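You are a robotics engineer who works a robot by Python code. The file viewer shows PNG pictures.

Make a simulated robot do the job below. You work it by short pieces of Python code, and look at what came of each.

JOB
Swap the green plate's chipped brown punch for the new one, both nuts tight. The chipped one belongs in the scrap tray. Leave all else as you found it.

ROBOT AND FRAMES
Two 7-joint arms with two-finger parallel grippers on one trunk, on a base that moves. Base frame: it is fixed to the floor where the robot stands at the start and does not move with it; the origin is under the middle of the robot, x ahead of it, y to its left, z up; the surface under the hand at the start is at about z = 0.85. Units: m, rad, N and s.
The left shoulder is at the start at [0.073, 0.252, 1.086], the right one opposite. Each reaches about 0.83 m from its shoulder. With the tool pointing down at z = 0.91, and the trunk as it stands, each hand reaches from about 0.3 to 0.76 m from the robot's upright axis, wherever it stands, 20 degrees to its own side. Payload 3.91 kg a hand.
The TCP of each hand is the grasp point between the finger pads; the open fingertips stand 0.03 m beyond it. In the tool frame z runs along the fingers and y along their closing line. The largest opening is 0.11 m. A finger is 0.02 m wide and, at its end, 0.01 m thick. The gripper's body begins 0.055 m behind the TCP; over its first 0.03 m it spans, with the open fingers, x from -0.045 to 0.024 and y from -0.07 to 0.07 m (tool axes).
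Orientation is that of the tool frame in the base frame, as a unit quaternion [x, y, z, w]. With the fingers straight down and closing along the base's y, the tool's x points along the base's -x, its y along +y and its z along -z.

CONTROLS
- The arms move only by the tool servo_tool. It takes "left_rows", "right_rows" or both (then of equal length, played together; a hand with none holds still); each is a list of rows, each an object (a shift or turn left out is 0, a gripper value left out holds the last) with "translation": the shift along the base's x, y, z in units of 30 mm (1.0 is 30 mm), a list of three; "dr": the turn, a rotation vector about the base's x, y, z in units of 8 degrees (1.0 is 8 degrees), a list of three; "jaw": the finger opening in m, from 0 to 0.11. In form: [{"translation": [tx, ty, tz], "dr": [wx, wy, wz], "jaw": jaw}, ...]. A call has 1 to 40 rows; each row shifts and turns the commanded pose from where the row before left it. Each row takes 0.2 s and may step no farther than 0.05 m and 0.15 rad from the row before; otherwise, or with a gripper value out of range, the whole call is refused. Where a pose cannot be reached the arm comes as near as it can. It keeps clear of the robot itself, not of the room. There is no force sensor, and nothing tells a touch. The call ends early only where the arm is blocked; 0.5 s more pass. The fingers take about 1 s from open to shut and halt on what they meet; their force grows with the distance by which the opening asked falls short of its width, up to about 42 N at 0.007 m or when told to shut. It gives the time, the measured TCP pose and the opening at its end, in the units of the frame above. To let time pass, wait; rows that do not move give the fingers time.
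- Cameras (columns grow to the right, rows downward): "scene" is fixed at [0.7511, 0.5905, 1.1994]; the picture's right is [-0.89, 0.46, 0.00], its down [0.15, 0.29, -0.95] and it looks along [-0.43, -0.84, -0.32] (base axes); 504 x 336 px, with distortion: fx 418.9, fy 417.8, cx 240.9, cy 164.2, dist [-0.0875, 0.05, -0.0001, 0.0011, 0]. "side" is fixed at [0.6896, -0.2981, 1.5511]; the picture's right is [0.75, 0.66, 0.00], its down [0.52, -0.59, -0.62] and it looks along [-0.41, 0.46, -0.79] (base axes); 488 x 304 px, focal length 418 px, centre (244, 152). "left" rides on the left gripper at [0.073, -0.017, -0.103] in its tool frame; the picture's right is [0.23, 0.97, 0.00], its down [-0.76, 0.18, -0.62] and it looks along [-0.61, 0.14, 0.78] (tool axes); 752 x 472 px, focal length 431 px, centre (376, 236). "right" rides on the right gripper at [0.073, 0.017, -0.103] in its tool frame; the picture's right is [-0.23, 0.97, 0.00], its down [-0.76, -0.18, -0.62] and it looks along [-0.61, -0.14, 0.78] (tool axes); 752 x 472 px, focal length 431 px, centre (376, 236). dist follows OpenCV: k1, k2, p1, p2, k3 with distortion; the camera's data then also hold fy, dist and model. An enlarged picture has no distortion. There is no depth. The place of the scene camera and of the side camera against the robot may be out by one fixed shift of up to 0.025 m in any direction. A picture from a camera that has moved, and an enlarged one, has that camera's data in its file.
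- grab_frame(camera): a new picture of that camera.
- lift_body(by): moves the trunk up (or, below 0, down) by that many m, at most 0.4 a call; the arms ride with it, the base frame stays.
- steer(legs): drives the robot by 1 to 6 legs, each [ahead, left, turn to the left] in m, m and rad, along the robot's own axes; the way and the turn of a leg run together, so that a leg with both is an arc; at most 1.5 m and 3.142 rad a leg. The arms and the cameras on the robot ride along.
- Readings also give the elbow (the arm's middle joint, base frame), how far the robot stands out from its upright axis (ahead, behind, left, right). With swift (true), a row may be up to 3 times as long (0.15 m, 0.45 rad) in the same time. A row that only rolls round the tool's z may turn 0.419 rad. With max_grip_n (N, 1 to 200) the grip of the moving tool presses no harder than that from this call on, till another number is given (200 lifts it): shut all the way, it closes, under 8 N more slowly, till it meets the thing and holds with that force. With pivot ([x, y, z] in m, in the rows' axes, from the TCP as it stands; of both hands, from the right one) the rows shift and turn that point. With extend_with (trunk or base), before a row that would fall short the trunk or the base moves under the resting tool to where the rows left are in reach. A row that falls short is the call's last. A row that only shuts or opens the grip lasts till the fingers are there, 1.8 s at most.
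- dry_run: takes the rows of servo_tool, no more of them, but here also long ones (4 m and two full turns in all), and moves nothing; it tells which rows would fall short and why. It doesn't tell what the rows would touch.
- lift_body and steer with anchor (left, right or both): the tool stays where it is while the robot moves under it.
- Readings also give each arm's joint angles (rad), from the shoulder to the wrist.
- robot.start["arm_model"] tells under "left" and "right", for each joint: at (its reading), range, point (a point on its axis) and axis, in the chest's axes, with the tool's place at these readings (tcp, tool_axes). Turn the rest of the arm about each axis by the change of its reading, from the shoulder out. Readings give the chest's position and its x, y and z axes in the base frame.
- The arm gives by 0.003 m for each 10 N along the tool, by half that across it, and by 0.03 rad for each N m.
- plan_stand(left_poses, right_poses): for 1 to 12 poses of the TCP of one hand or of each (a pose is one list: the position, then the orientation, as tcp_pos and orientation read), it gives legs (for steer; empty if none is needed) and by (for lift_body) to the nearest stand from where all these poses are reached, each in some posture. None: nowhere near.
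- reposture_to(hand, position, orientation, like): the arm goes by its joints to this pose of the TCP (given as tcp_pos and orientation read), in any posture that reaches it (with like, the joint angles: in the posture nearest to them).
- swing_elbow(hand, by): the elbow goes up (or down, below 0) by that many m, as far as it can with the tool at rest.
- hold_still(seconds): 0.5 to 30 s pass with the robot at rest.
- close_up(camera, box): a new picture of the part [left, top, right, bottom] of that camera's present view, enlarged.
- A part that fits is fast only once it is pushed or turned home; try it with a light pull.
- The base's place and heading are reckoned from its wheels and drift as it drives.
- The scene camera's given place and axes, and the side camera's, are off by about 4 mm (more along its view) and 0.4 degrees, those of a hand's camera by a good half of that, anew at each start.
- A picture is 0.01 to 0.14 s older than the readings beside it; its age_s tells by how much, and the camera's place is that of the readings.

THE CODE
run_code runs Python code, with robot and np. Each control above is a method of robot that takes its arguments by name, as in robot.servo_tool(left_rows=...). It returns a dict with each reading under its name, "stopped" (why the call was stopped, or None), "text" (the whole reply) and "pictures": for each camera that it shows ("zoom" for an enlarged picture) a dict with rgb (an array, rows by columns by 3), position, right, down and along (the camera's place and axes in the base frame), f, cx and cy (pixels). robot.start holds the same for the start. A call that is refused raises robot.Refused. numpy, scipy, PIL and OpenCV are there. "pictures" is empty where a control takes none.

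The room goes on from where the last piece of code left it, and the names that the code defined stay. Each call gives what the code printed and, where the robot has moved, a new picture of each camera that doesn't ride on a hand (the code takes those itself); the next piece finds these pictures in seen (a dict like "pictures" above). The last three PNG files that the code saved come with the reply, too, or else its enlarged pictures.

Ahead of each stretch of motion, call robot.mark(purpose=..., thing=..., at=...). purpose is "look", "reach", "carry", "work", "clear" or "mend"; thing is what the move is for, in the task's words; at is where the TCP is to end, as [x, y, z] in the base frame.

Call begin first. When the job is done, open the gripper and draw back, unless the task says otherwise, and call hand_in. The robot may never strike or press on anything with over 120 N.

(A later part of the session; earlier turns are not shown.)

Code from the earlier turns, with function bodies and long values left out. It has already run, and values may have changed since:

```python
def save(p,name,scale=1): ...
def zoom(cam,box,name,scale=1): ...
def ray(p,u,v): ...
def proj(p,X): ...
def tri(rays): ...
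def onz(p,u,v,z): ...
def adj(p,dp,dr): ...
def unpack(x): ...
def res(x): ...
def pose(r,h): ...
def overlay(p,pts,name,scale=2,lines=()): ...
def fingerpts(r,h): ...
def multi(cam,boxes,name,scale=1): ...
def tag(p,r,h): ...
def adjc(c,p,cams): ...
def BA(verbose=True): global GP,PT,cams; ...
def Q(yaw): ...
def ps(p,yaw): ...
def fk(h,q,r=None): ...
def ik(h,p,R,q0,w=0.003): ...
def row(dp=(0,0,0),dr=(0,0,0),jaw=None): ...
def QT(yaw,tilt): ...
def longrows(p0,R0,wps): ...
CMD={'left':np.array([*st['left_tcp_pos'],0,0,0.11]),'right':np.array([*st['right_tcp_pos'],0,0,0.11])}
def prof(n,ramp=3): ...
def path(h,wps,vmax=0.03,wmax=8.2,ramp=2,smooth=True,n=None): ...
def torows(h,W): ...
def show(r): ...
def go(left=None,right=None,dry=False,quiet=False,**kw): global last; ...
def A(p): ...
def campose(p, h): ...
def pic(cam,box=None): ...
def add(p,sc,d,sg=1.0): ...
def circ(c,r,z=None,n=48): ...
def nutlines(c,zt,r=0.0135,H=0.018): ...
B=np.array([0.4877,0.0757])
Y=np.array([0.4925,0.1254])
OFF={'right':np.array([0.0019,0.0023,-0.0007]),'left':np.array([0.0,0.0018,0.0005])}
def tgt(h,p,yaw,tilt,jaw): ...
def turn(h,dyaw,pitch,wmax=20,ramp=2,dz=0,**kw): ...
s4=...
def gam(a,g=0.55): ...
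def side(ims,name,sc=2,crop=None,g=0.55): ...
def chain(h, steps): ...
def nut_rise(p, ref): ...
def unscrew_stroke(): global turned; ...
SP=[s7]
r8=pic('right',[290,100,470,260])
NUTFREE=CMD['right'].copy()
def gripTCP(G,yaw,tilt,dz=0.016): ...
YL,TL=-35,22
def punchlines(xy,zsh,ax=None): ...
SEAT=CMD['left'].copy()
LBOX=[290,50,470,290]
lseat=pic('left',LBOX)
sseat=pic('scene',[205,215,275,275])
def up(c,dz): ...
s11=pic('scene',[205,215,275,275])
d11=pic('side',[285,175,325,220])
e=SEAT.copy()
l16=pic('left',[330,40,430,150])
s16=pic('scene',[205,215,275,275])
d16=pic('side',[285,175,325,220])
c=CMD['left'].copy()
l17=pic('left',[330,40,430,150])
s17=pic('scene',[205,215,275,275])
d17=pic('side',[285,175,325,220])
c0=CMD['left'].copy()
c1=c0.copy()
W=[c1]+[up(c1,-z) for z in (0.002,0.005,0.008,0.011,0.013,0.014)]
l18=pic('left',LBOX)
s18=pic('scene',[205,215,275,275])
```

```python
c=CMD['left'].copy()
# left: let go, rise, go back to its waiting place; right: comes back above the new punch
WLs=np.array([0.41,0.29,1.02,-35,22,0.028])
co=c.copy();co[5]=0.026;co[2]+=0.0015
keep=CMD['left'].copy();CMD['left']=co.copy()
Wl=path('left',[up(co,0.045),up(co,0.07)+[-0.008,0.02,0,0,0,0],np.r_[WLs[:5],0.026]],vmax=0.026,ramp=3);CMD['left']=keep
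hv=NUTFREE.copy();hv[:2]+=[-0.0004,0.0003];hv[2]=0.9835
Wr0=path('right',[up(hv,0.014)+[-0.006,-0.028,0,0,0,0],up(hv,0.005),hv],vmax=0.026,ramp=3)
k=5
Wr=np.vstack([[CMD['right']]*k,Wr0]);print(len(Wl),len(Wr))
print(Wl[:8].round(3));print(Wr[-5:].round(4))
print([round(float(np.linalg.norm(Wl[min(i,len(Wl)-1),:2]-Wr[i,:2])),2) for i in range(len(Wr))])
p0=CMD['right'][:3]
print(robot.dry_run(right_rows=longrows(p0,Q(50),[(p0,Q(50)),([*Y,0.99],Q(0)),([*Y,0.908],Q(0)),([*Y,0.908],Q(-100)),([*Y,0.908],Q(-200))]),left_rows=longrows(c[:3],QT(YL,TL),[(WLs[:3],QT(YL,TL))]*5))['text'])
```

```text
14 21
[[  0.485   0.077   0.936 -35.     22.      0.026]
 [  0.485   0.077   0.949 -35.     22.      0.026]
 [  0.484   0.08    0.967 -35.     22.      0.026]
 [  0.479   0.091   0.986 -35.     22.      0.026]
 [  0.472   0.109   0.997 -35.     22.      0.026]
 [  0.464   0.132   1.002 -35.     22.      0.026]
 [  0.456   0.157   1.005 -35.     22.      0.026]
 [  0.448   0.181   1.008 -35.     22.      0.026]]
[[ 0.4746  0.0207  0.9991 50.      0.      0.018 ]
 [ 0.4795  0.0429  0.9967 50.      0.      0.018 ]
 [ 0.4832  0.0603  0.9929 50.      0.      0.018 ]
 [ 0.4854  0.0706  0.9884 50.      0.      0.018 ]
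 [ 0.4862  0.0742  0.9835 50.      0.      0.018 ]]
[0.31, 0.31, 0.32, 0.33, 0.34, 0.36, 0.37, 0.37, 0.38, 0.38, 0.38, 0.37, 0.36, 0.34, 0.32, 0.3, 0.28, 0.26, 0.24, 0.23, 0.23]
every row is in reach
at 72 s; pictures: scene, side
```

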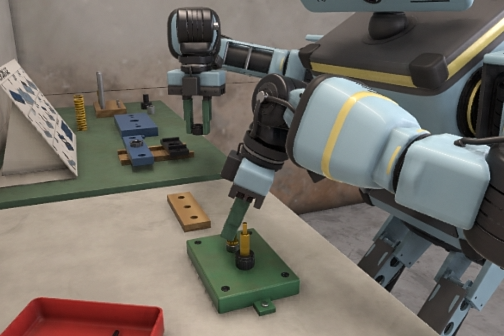

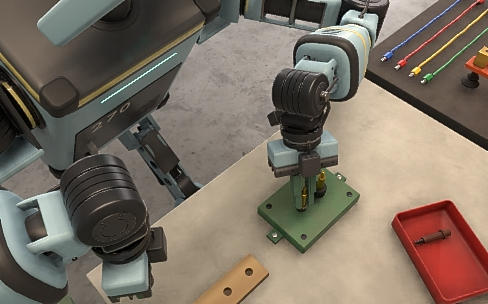

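```python
robot.mark(purpose='clear',thing='new punch (let go, seated)',at=WLs[:3].tolist())
c1=c.copy();c1[5]=0.026
keep=CMD['left'].copy();CMD['left']=up(c1,0.062)
Wl2=path('left',[np.r_[WLs[:5],0.026]],vmax=0.028,ramp=2);CMD['left']=keep
Wl2[:,2]=np.minimum(1.02,c1[2]+0.062+np.cumsum([0.012,0.008]+[0.003]*(len(Wl2)-2)))
Wl=np.vstack([[c1],[up(c1,z) for z in (0.005,0.015,0.030,0.047,0.062)],Wl2])
Wr=np.vstack([[CMD['right']]*5,Wr0])
print([round(float(np.linalg.norm(Wl[min(i,len(Wl)-1),:2]-Wr[i,:2])),2) for i in range(len(Wr))])
r=go(left=Wl[:5],quiet=True) if False else None
robot.mark(purpose='carry',thing='nut (back over the new punch; left hand draws back)',at=[*B,0.983])
r=go(left=Wl,right=Wr)
r19=pic('right',[290,100,470,260]);print(r19['tp'].round(4));save(r19,'a.png',1.5)
s19=pic('scene',[200,180,270,270]);save(s19,'b.png',3)
l19=pic('left',[110,170,220,280]);save(l19,'c.png',1.5)
```

```text
[0.31, 0.31, 0.31, 0.31, 0.31, 0.31, 0.3, 0.3, 0.3, 0.3, 0.29, 0.29, 0.29, 0.3, 0.3, 0.29, 0.28, 0.26, 0.24, 0.23, 0.23]
left [0.4108 0.2894 1.0199] err mm [ 0.8 -0.6 -0.1] deg [0.03 0.12 0.26] open 0.026 q [2.079, 1.316, -1.131, 2.323, 1.698, -1.524, 0.419]
right [0.4871 0.0742 0.982 ] err mm [ 0.9  0.  -1.5] deg [ 0.1  -0.21  0.16] open 0.0255 q [2.264, -0.003, -1.508, 1.374, -1.429, 1.658, -2.63]
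t 76.5 stopped None chest [0.0558, 0.0005, 1.0976] [0.0016, -0.0011, 0.002]
[0.4878 0.0744 0.9818]
at 77 s; pictures: scene, side, a.png, b.png, c.png
```

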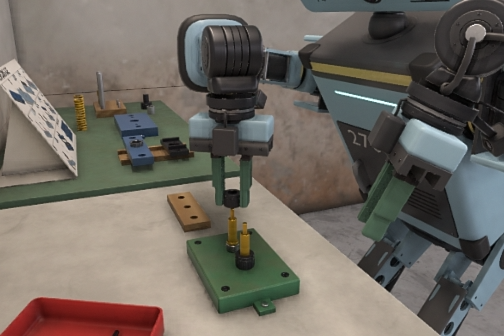

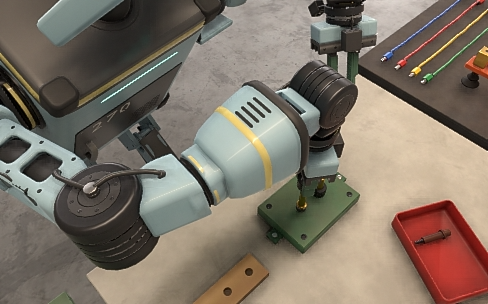

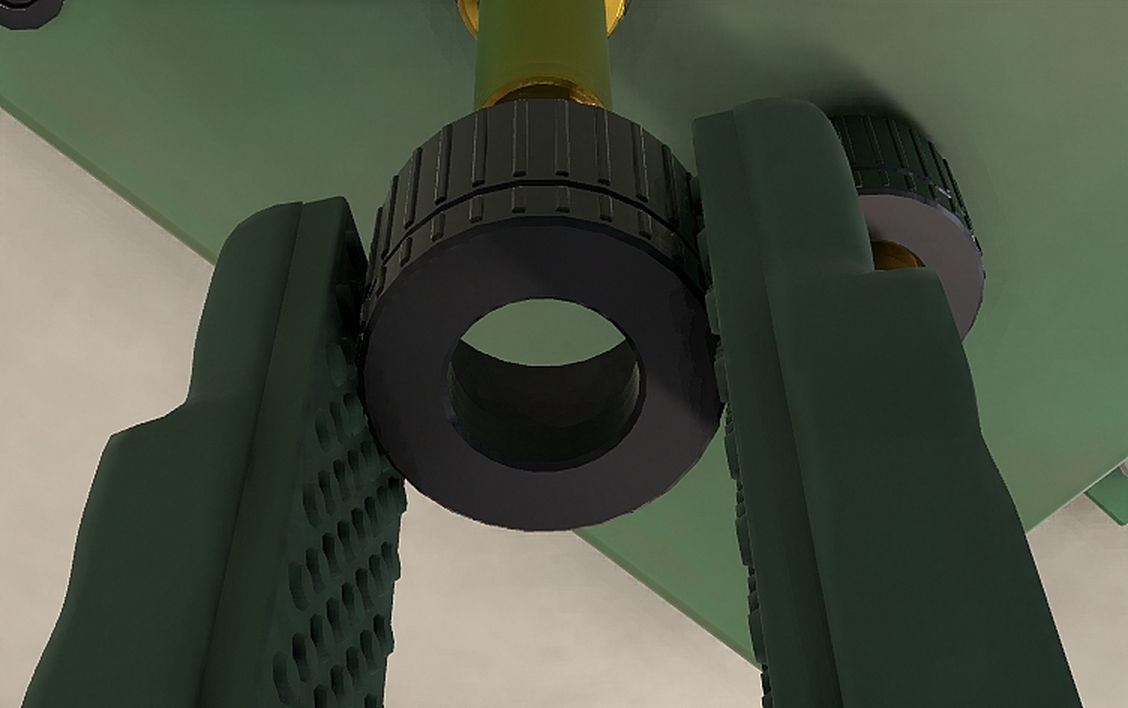

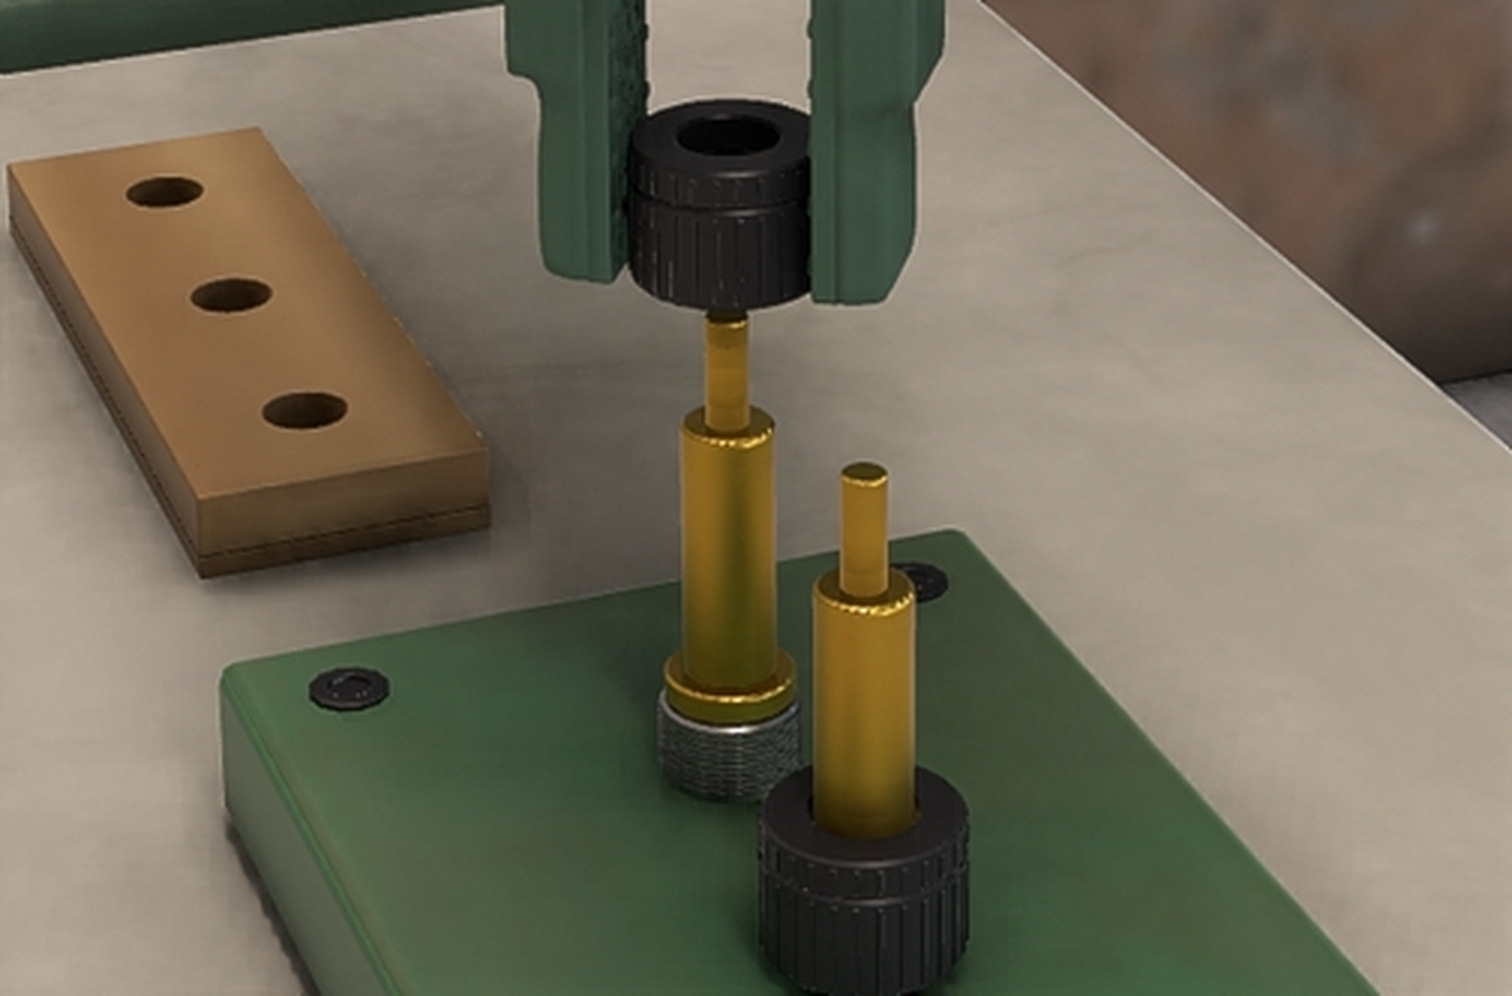

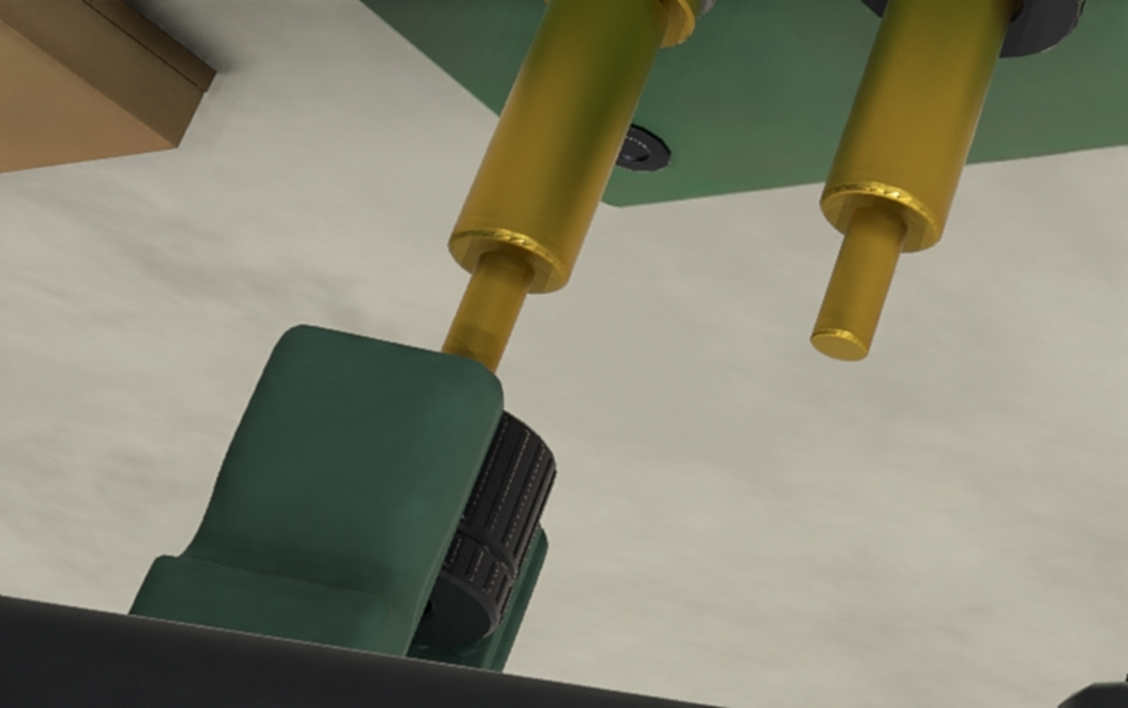

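```python
def punchlines(xy,zsh):
    return [circ([*xy,zsh+dz],rr) for dz,rr in((0.0162,0.003),(0,0.0064),(-0.0383,0.0064),(-0.0383,0.0092))]
l19b=pic('left',[110,120,230,280])
overlay(A(l19b),[],'a.png',2,punchlines(B,0.9272)+nutlines(B,0.9685)+punchlines(Y,0.9272)[:2]+nutlines(Y,0.8943))
r19b=pic('right',[290,40,470,260])
overlay(A(r19b),[],'b.png',2,punchlines(B,0.9272)+nutlines(B,0.9685)+nutlines(Y,0.8943))
```

```text
at 77 s; pictures: a.png, b.png
```

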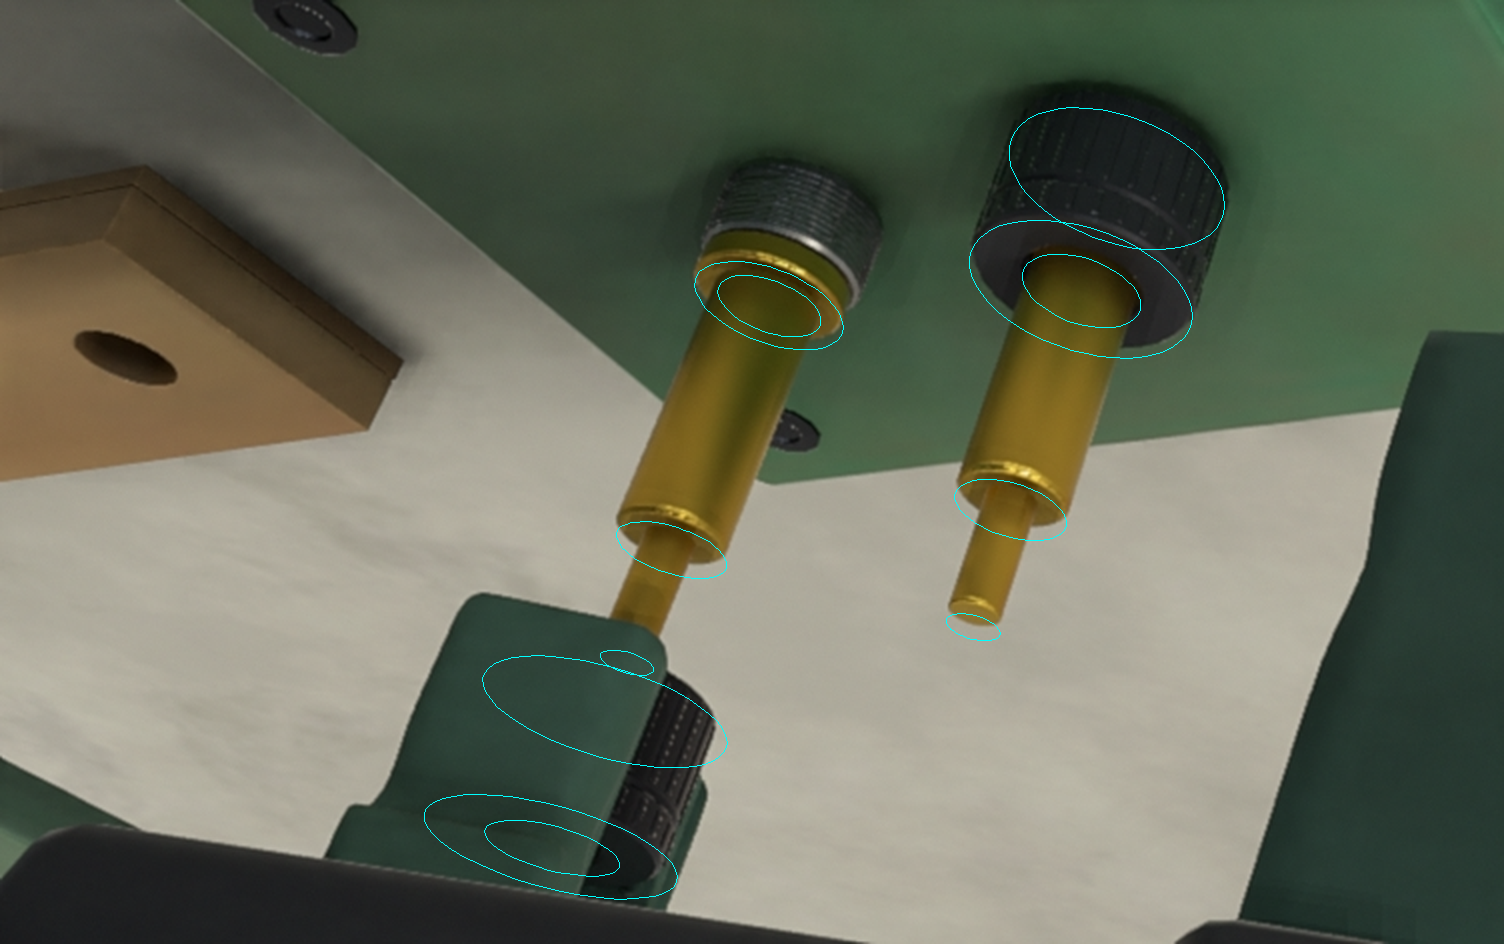

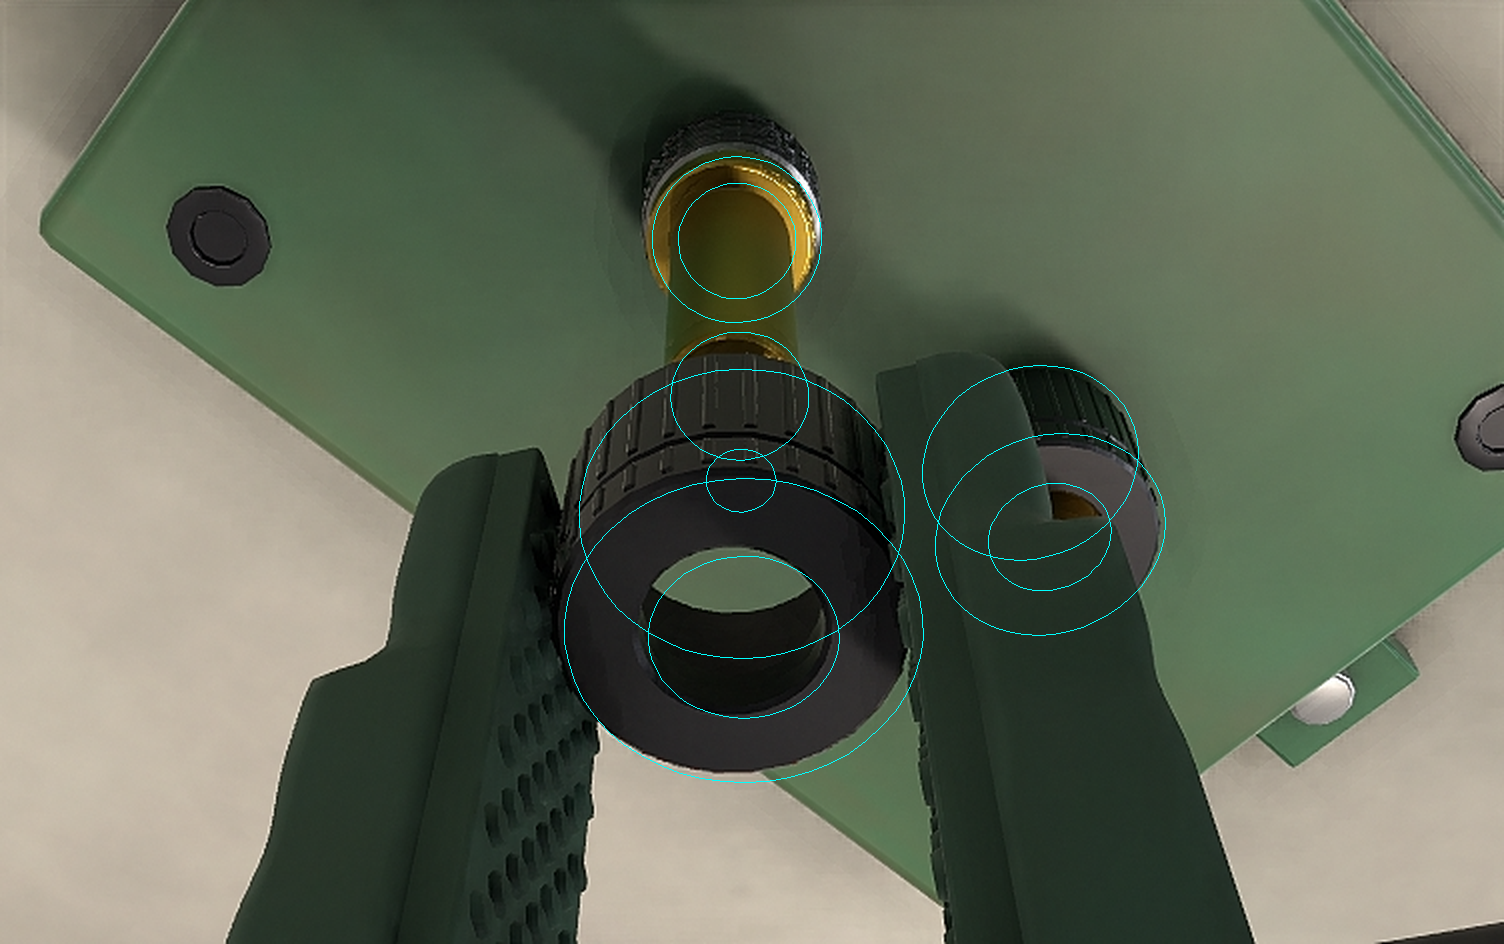

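```python
c=CMD['right'].copy();c1=c.copy();c1[:3]+=[0.0009,0.0008,-0.004]
W=[c1]+[up(c1,-z) for z in (0.008,0.017,0.024,0.028)]
robot.mark(purpose='carry',thing='nut (down over the new punch)',at=[*B,0.913])
r=go(right=W)
r20=pic('right',[290,100,470,260]);print(r20['tp'].round(4));save(r20,'a.png',1.5)
s20=pic('scene',[200,195,270,255]);save(s20,'b.png',3)
l20=pic('left',[110,120,230,280])
overlay(A(l20),[],'c.png',2,punchlines(B,0.9272)+nutlines(B,0.9365)+punchlines(Y,0.9272)[:2]+nutlines(Y,0.8943))
```

```text
left [0.4108 0.2893 1.0199] err mm [ 0.8 -0.7 -0.1] deg [0.03 0.12 0.26] open 0.026 q [2.079, 1.318, -1.131, 2.323, 1.698, -1.524, 0.419]
right [0.489  0.0756 0.9507] err mm [ 1.9  0.6 -0.8] deg [ 0.1  -0.21  0.16] open 0.0255 q [2.213, -0.002, -1.543, 1.386, -1.473, 1.613, -2.627]
t 77.9 stopped None chest [0.0558, 0.0005, 1.0976] [0.0016, -0.0011, 0.002]
[0.4901 0.0756 0.9494]
at 78 s; pictures: scene, side, a.png, b.png, c.png
```

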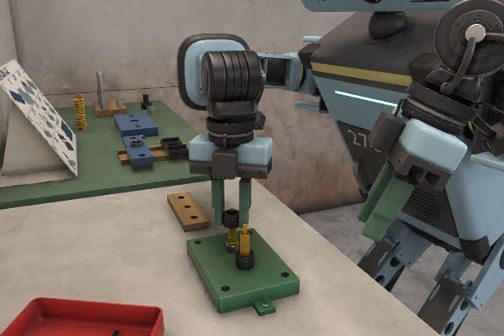

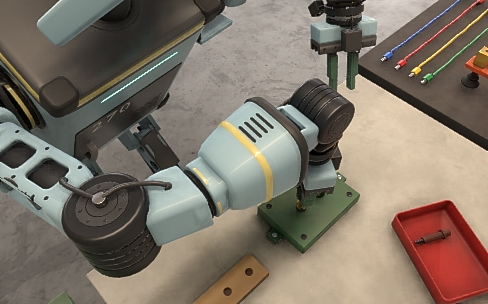

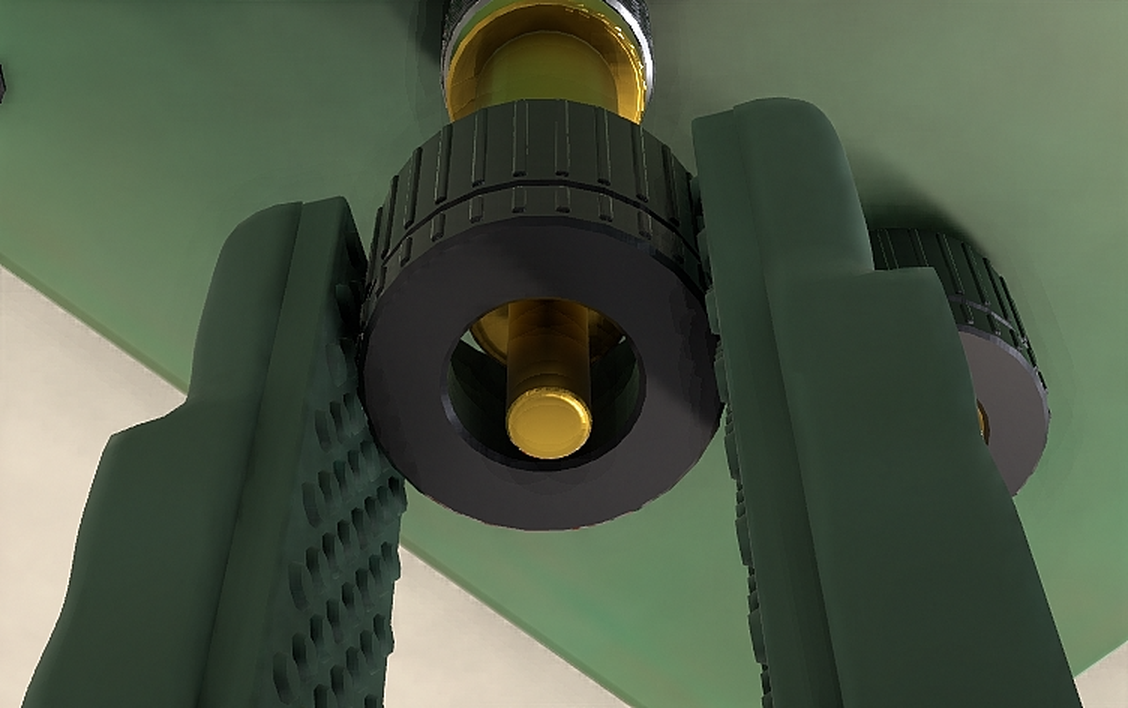

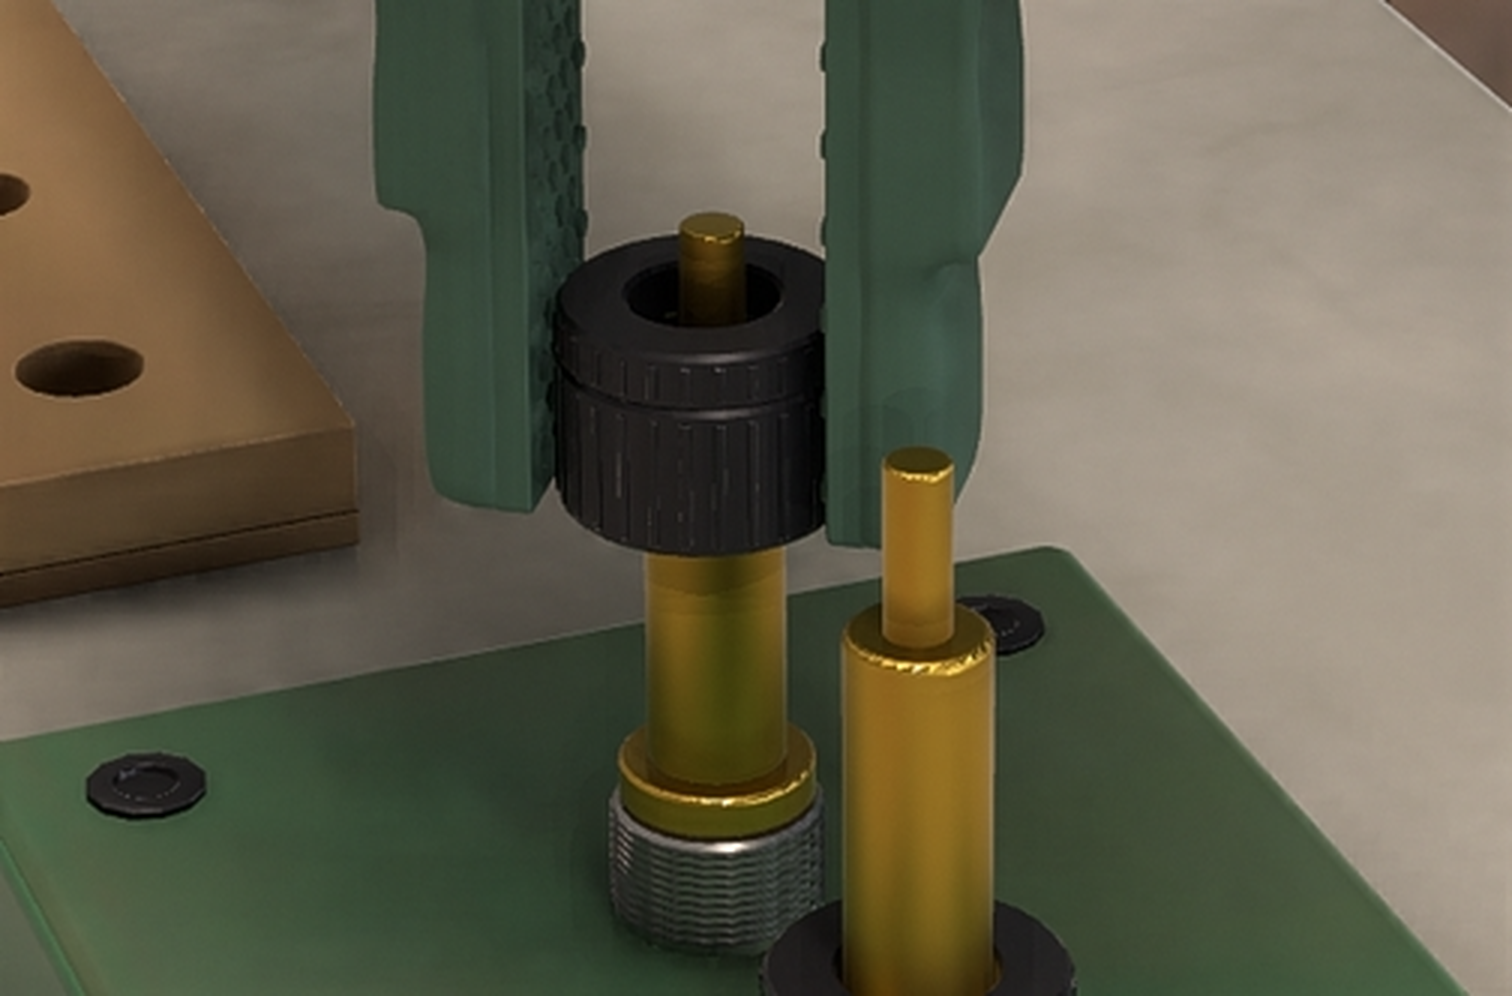

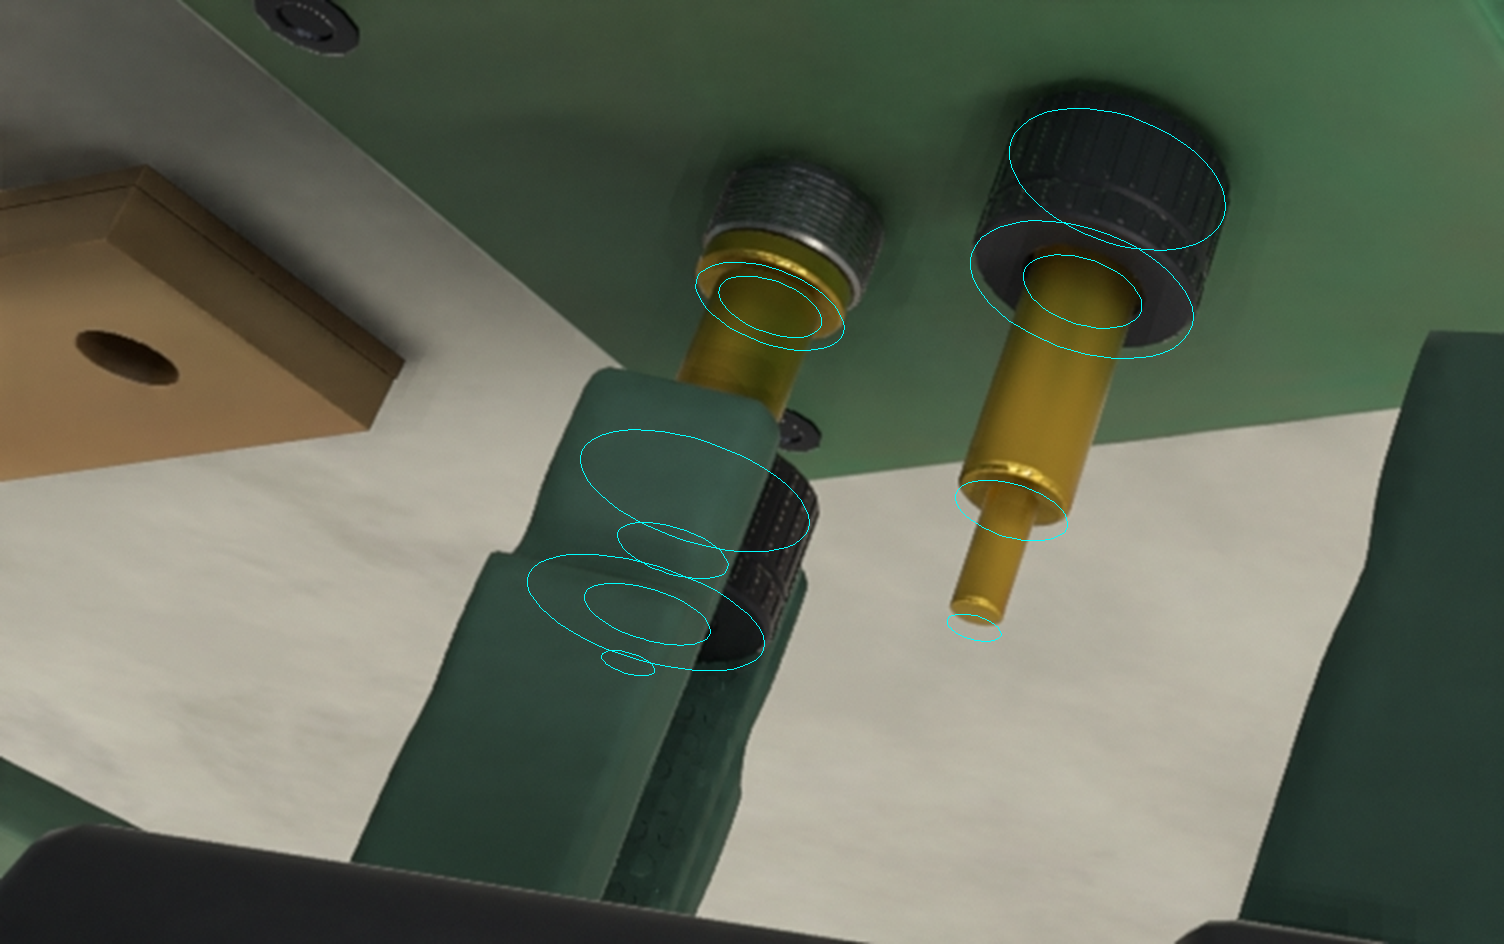

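```python
c=CMD['right'].copy();c1=c.copy();c1[:3]+=[-0.0006,0.0002,-0.0015]
zs=[0.9465,0.9425,0.937,0.930,0.924,0.919,0.915,0.9125,0.9113]
W=[c1]+[np.r_[c1[:2],z,c1[3:]] for z in zs]
r=go(right=W)
r21=pic('right',[290,100,470,260]);print(r21['tp'].round(4));save(r21,'b.png',1.5)
s21=pic('scene',[205,215,275,275]);print(nut_rise(s21,s4))
side([SP[-2],s21],'a.png',3,(130,20,380,300))
```

```text
left [0.41   0.2885 1.0195] err mm [ 0.  -1.5 -0.5] deg [-0.09  0.04  0.14] open 0.026 q [2.082, 1.316, -1.127, 2.321, 1.703, -1.527, 0.421]
right [0.489  0.0756 0.9194] err mm [2.5 0.4 8.1] deg [ 0.35 -0.21  0.16] open 0.0255 q [2.183, -0.002, -1.597, 1.395, -1.494, 1.552, -2.621]
t 80.1 stopped None chest [0.0548, -0.0001, 1.0949] [0.0016, -0.0011, 0.002]
[0.4896 0.0762 0.9179]
(np.float64(8.9), np.float64(0.98))
at 80 s; pictures: scene, side, b.png, a.png
```

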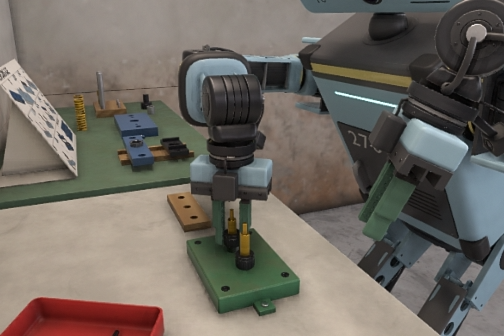

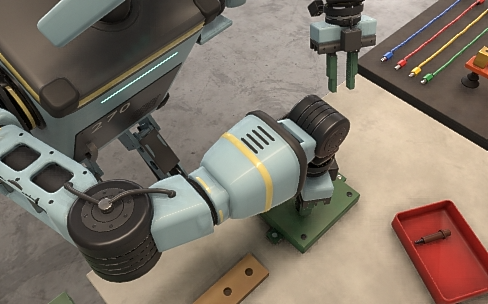

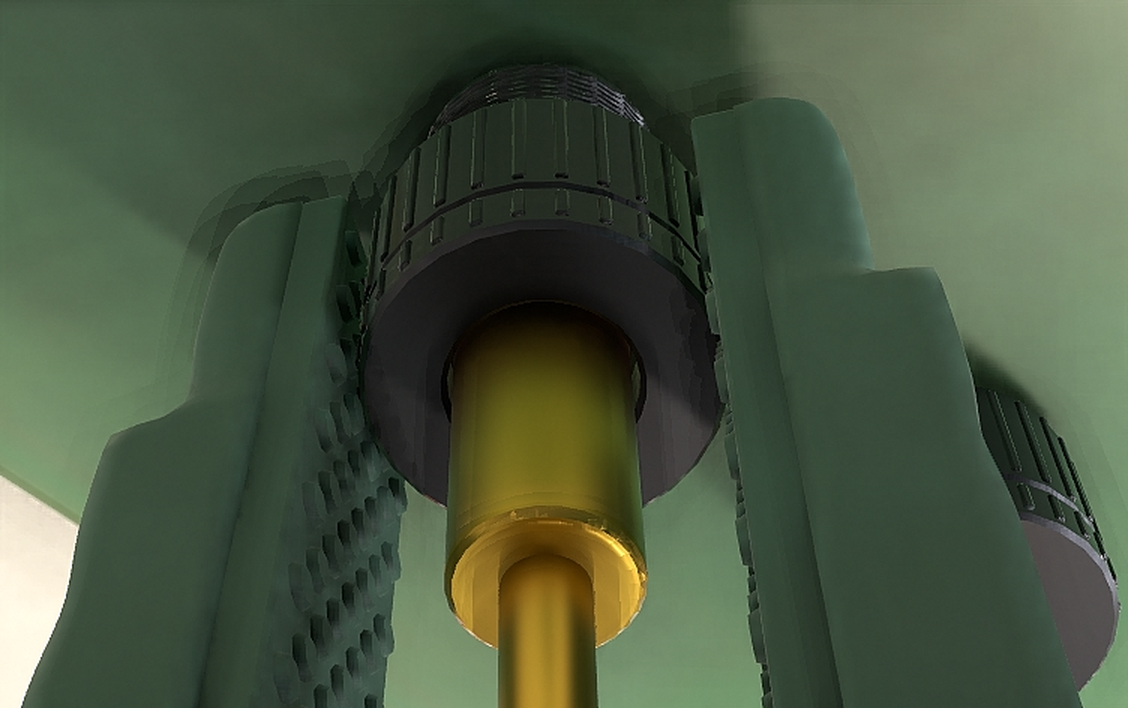

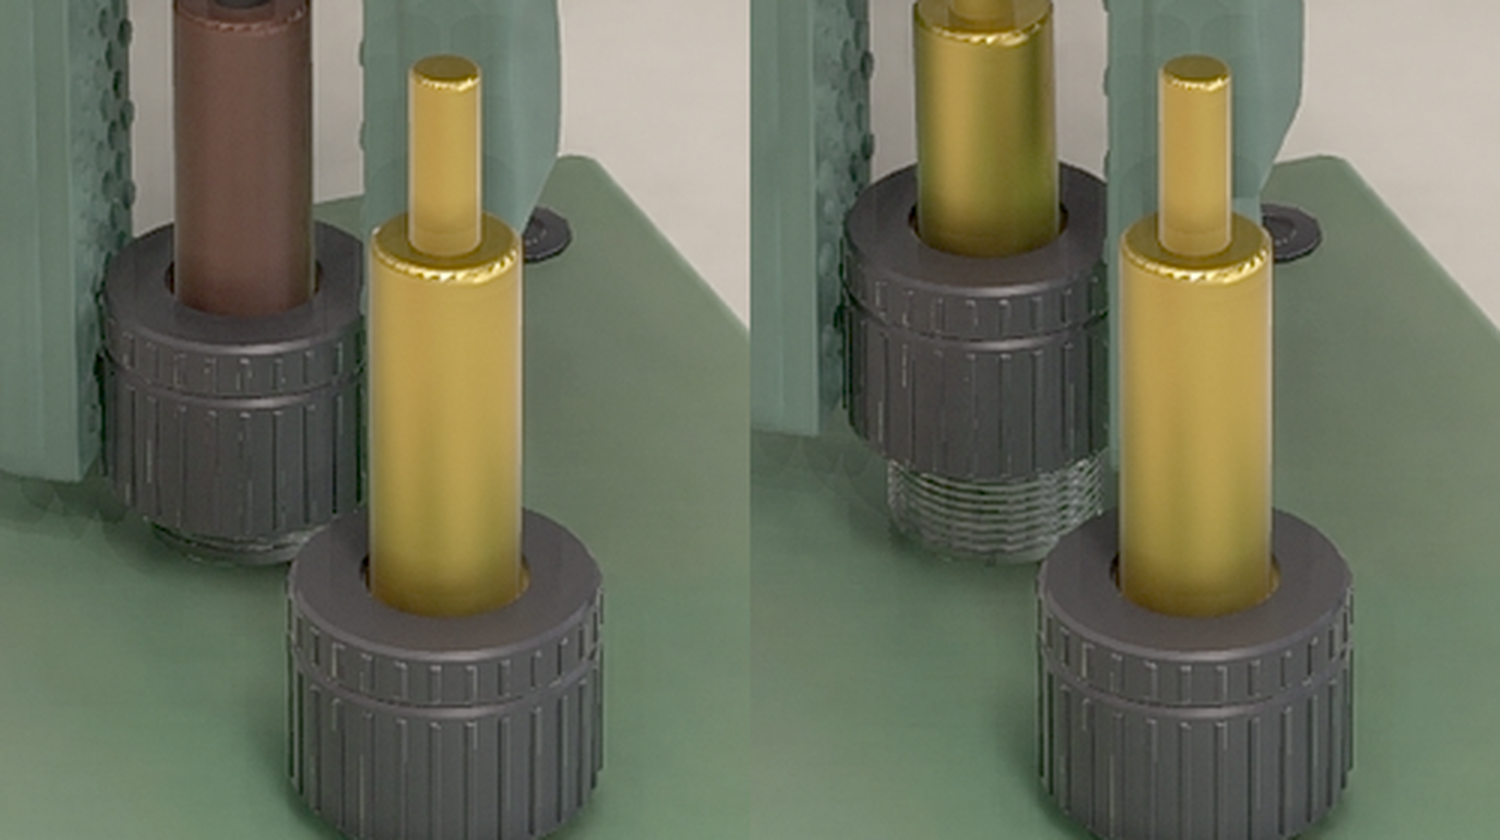

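```python
side([r8,r21],'a.png',2.2,(200,0,530,400),0.45)
l21=pic('left',[130,120,240,210])
overlay(A(l21),[],'b.png',2,punchlines(B,0.9272)+nutlines(B,0.9036)+[circ([*B,0.8735],0.0098)]+punchlines(Y,0.9272)[:2]+nutlines(Y,0.8943))
d21=pic('side',[285,175,325,220]);side([d11,d21],'c.png',4,(130,90,310,280),0.6)
```

```text
at 80 s; pictures: a.png, b.png, c.png
```

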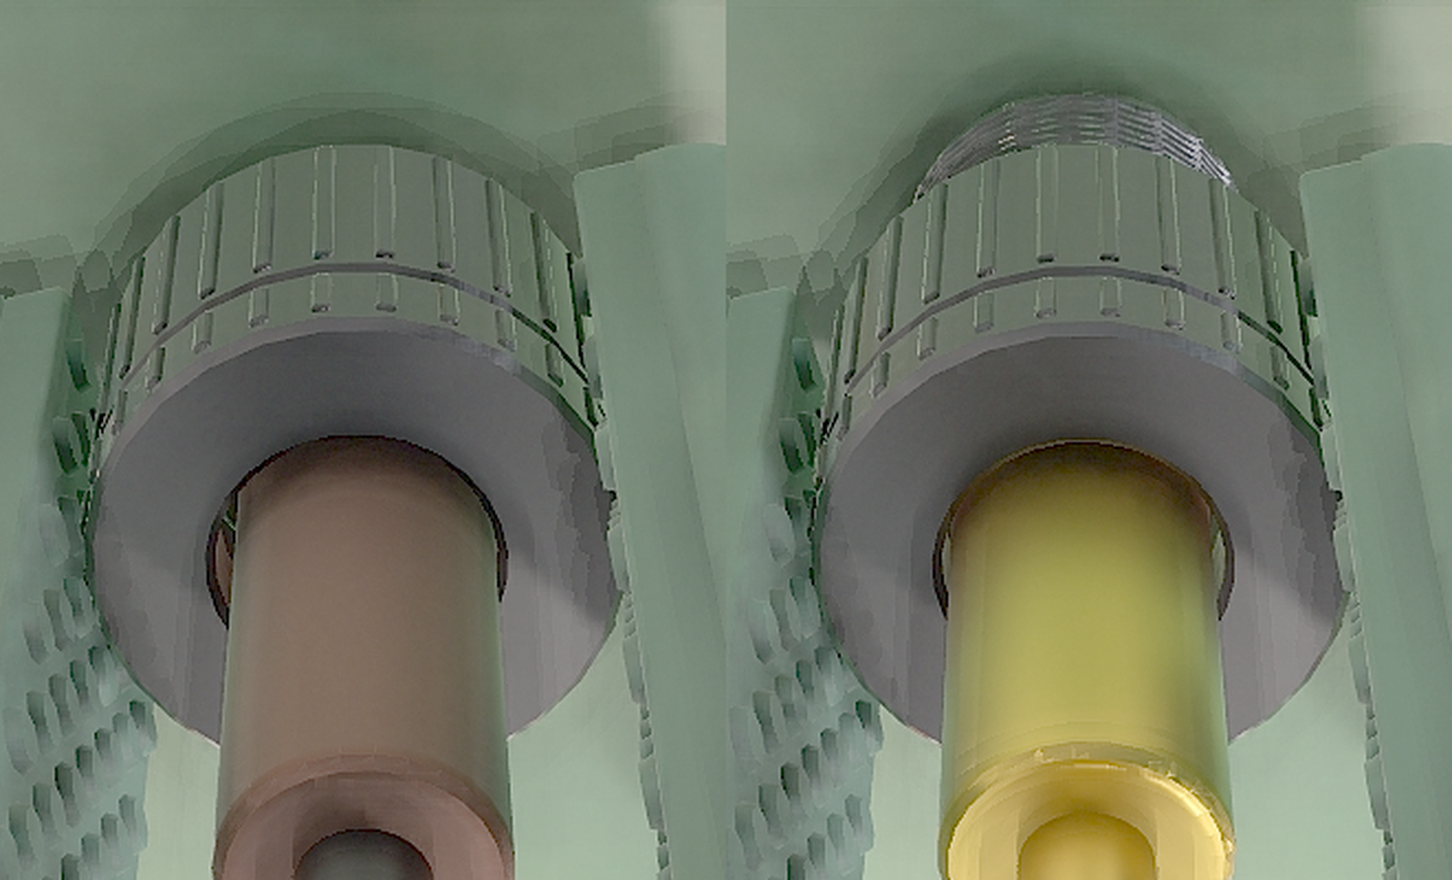

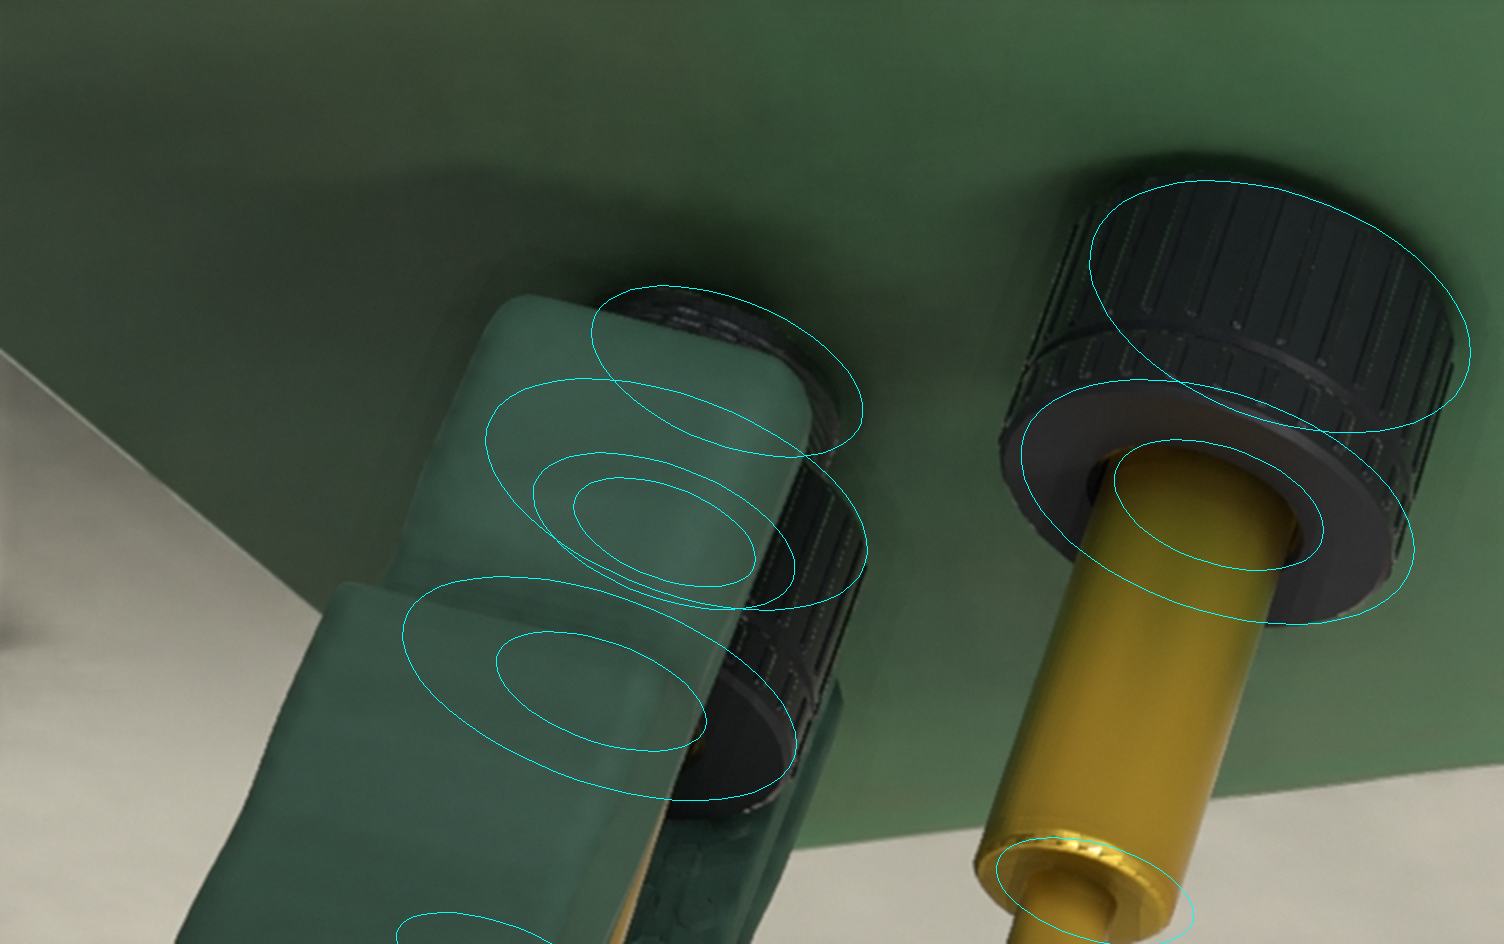

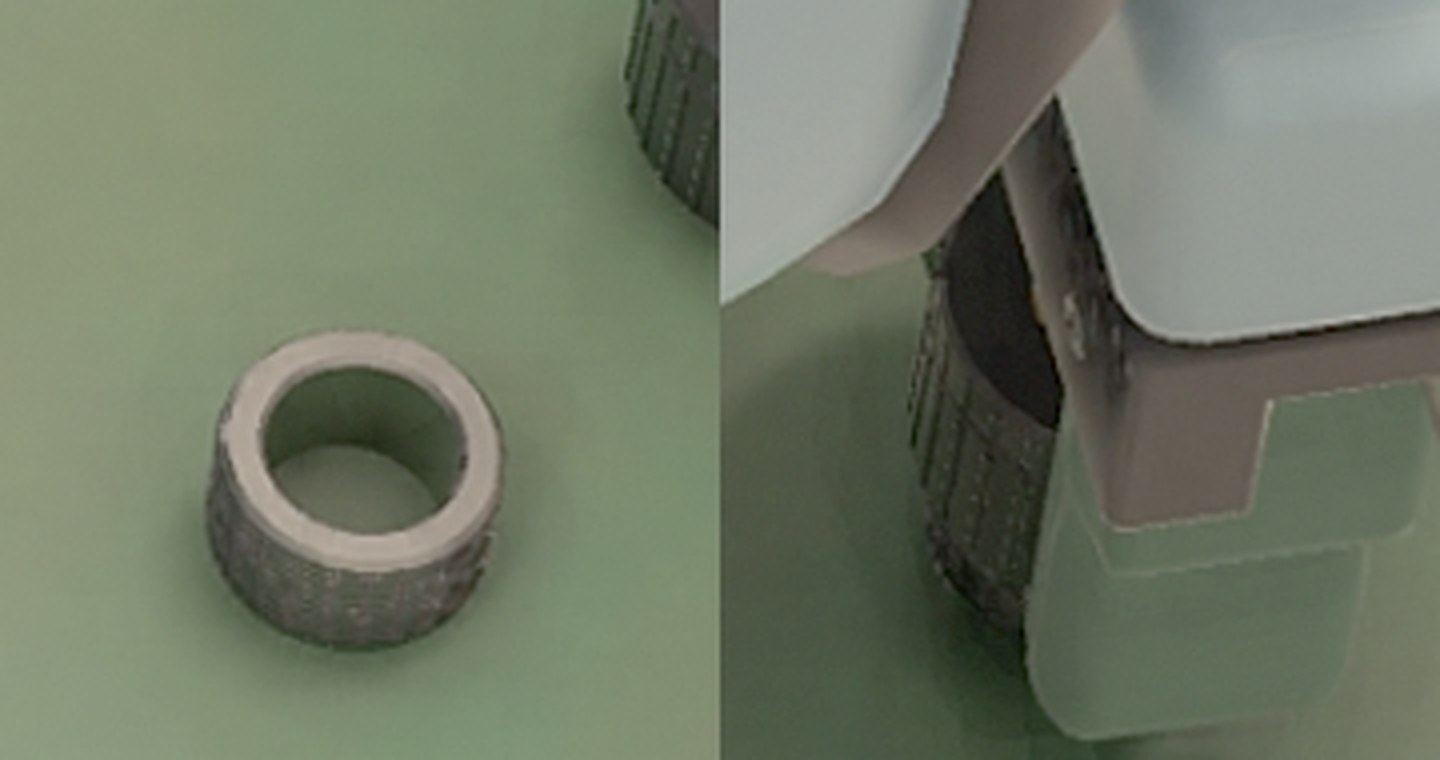

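```python
c=CMD['right'].copy();print(c)
c1=up(c,0.005);c2=c.copy();c2[:3]=[0.4860,0.0741,0.9203]
robot.mark(purpose='mend',thing='nut (centre it on the threaded boss)',at=[0.4879,0.0745,0.9195])
r=go(right=[c1,np.r_[c[:2],0.9203,c[3:]],c2])
def look_nut(ref=None):
    rr=pic('right',[290,100,470,260]);s=pic('scene',[205,215,275,275]);d=pic('side',[285,175,325,220]);print(rr['tp'].round(4),nut_rise(s,s4))
    side([r8,rr],'a.png',2.2,(200,0,530,400),0.45);side([ref or SP[-2],s],'b.png',3,(130,20,380,300));side([d11,d],'c.png',4,(130,90,310,280),0.6)
    return rr,s,d
r22,s22,d22=look_nut()
```

```text
[ 0.4865  0.0752  0.9113 50.      0.      0.018 ]
left [0.4108 0.2895 1.0212] err mm [ 0.8 -0.5  1.2] deg [0.08 0.11 0.05] open 0.026 q [2.084, 1.316, -1.127, 2.321, 1.703, -1.527, 0.421]
right [0.4868 0.0756 0.9191] err mm [ 0.8  1.5 -1.2] deg [ 0.25 -0.26  0.16] open 0.0255 q [2.185, 0.003, -1.595, 1.408, -1.492, 1.555, -2.615]
t 81.0 stopped None chest [0.0564, 0.0001, 1.095] [0.0016, -0.0011, 0.002]
[0.4884 0.0744 0.9175] (np.float64(9.81), np.float64(0.98))
at 81 s; pictures: scene, side, a.png, b.png, c.png
```

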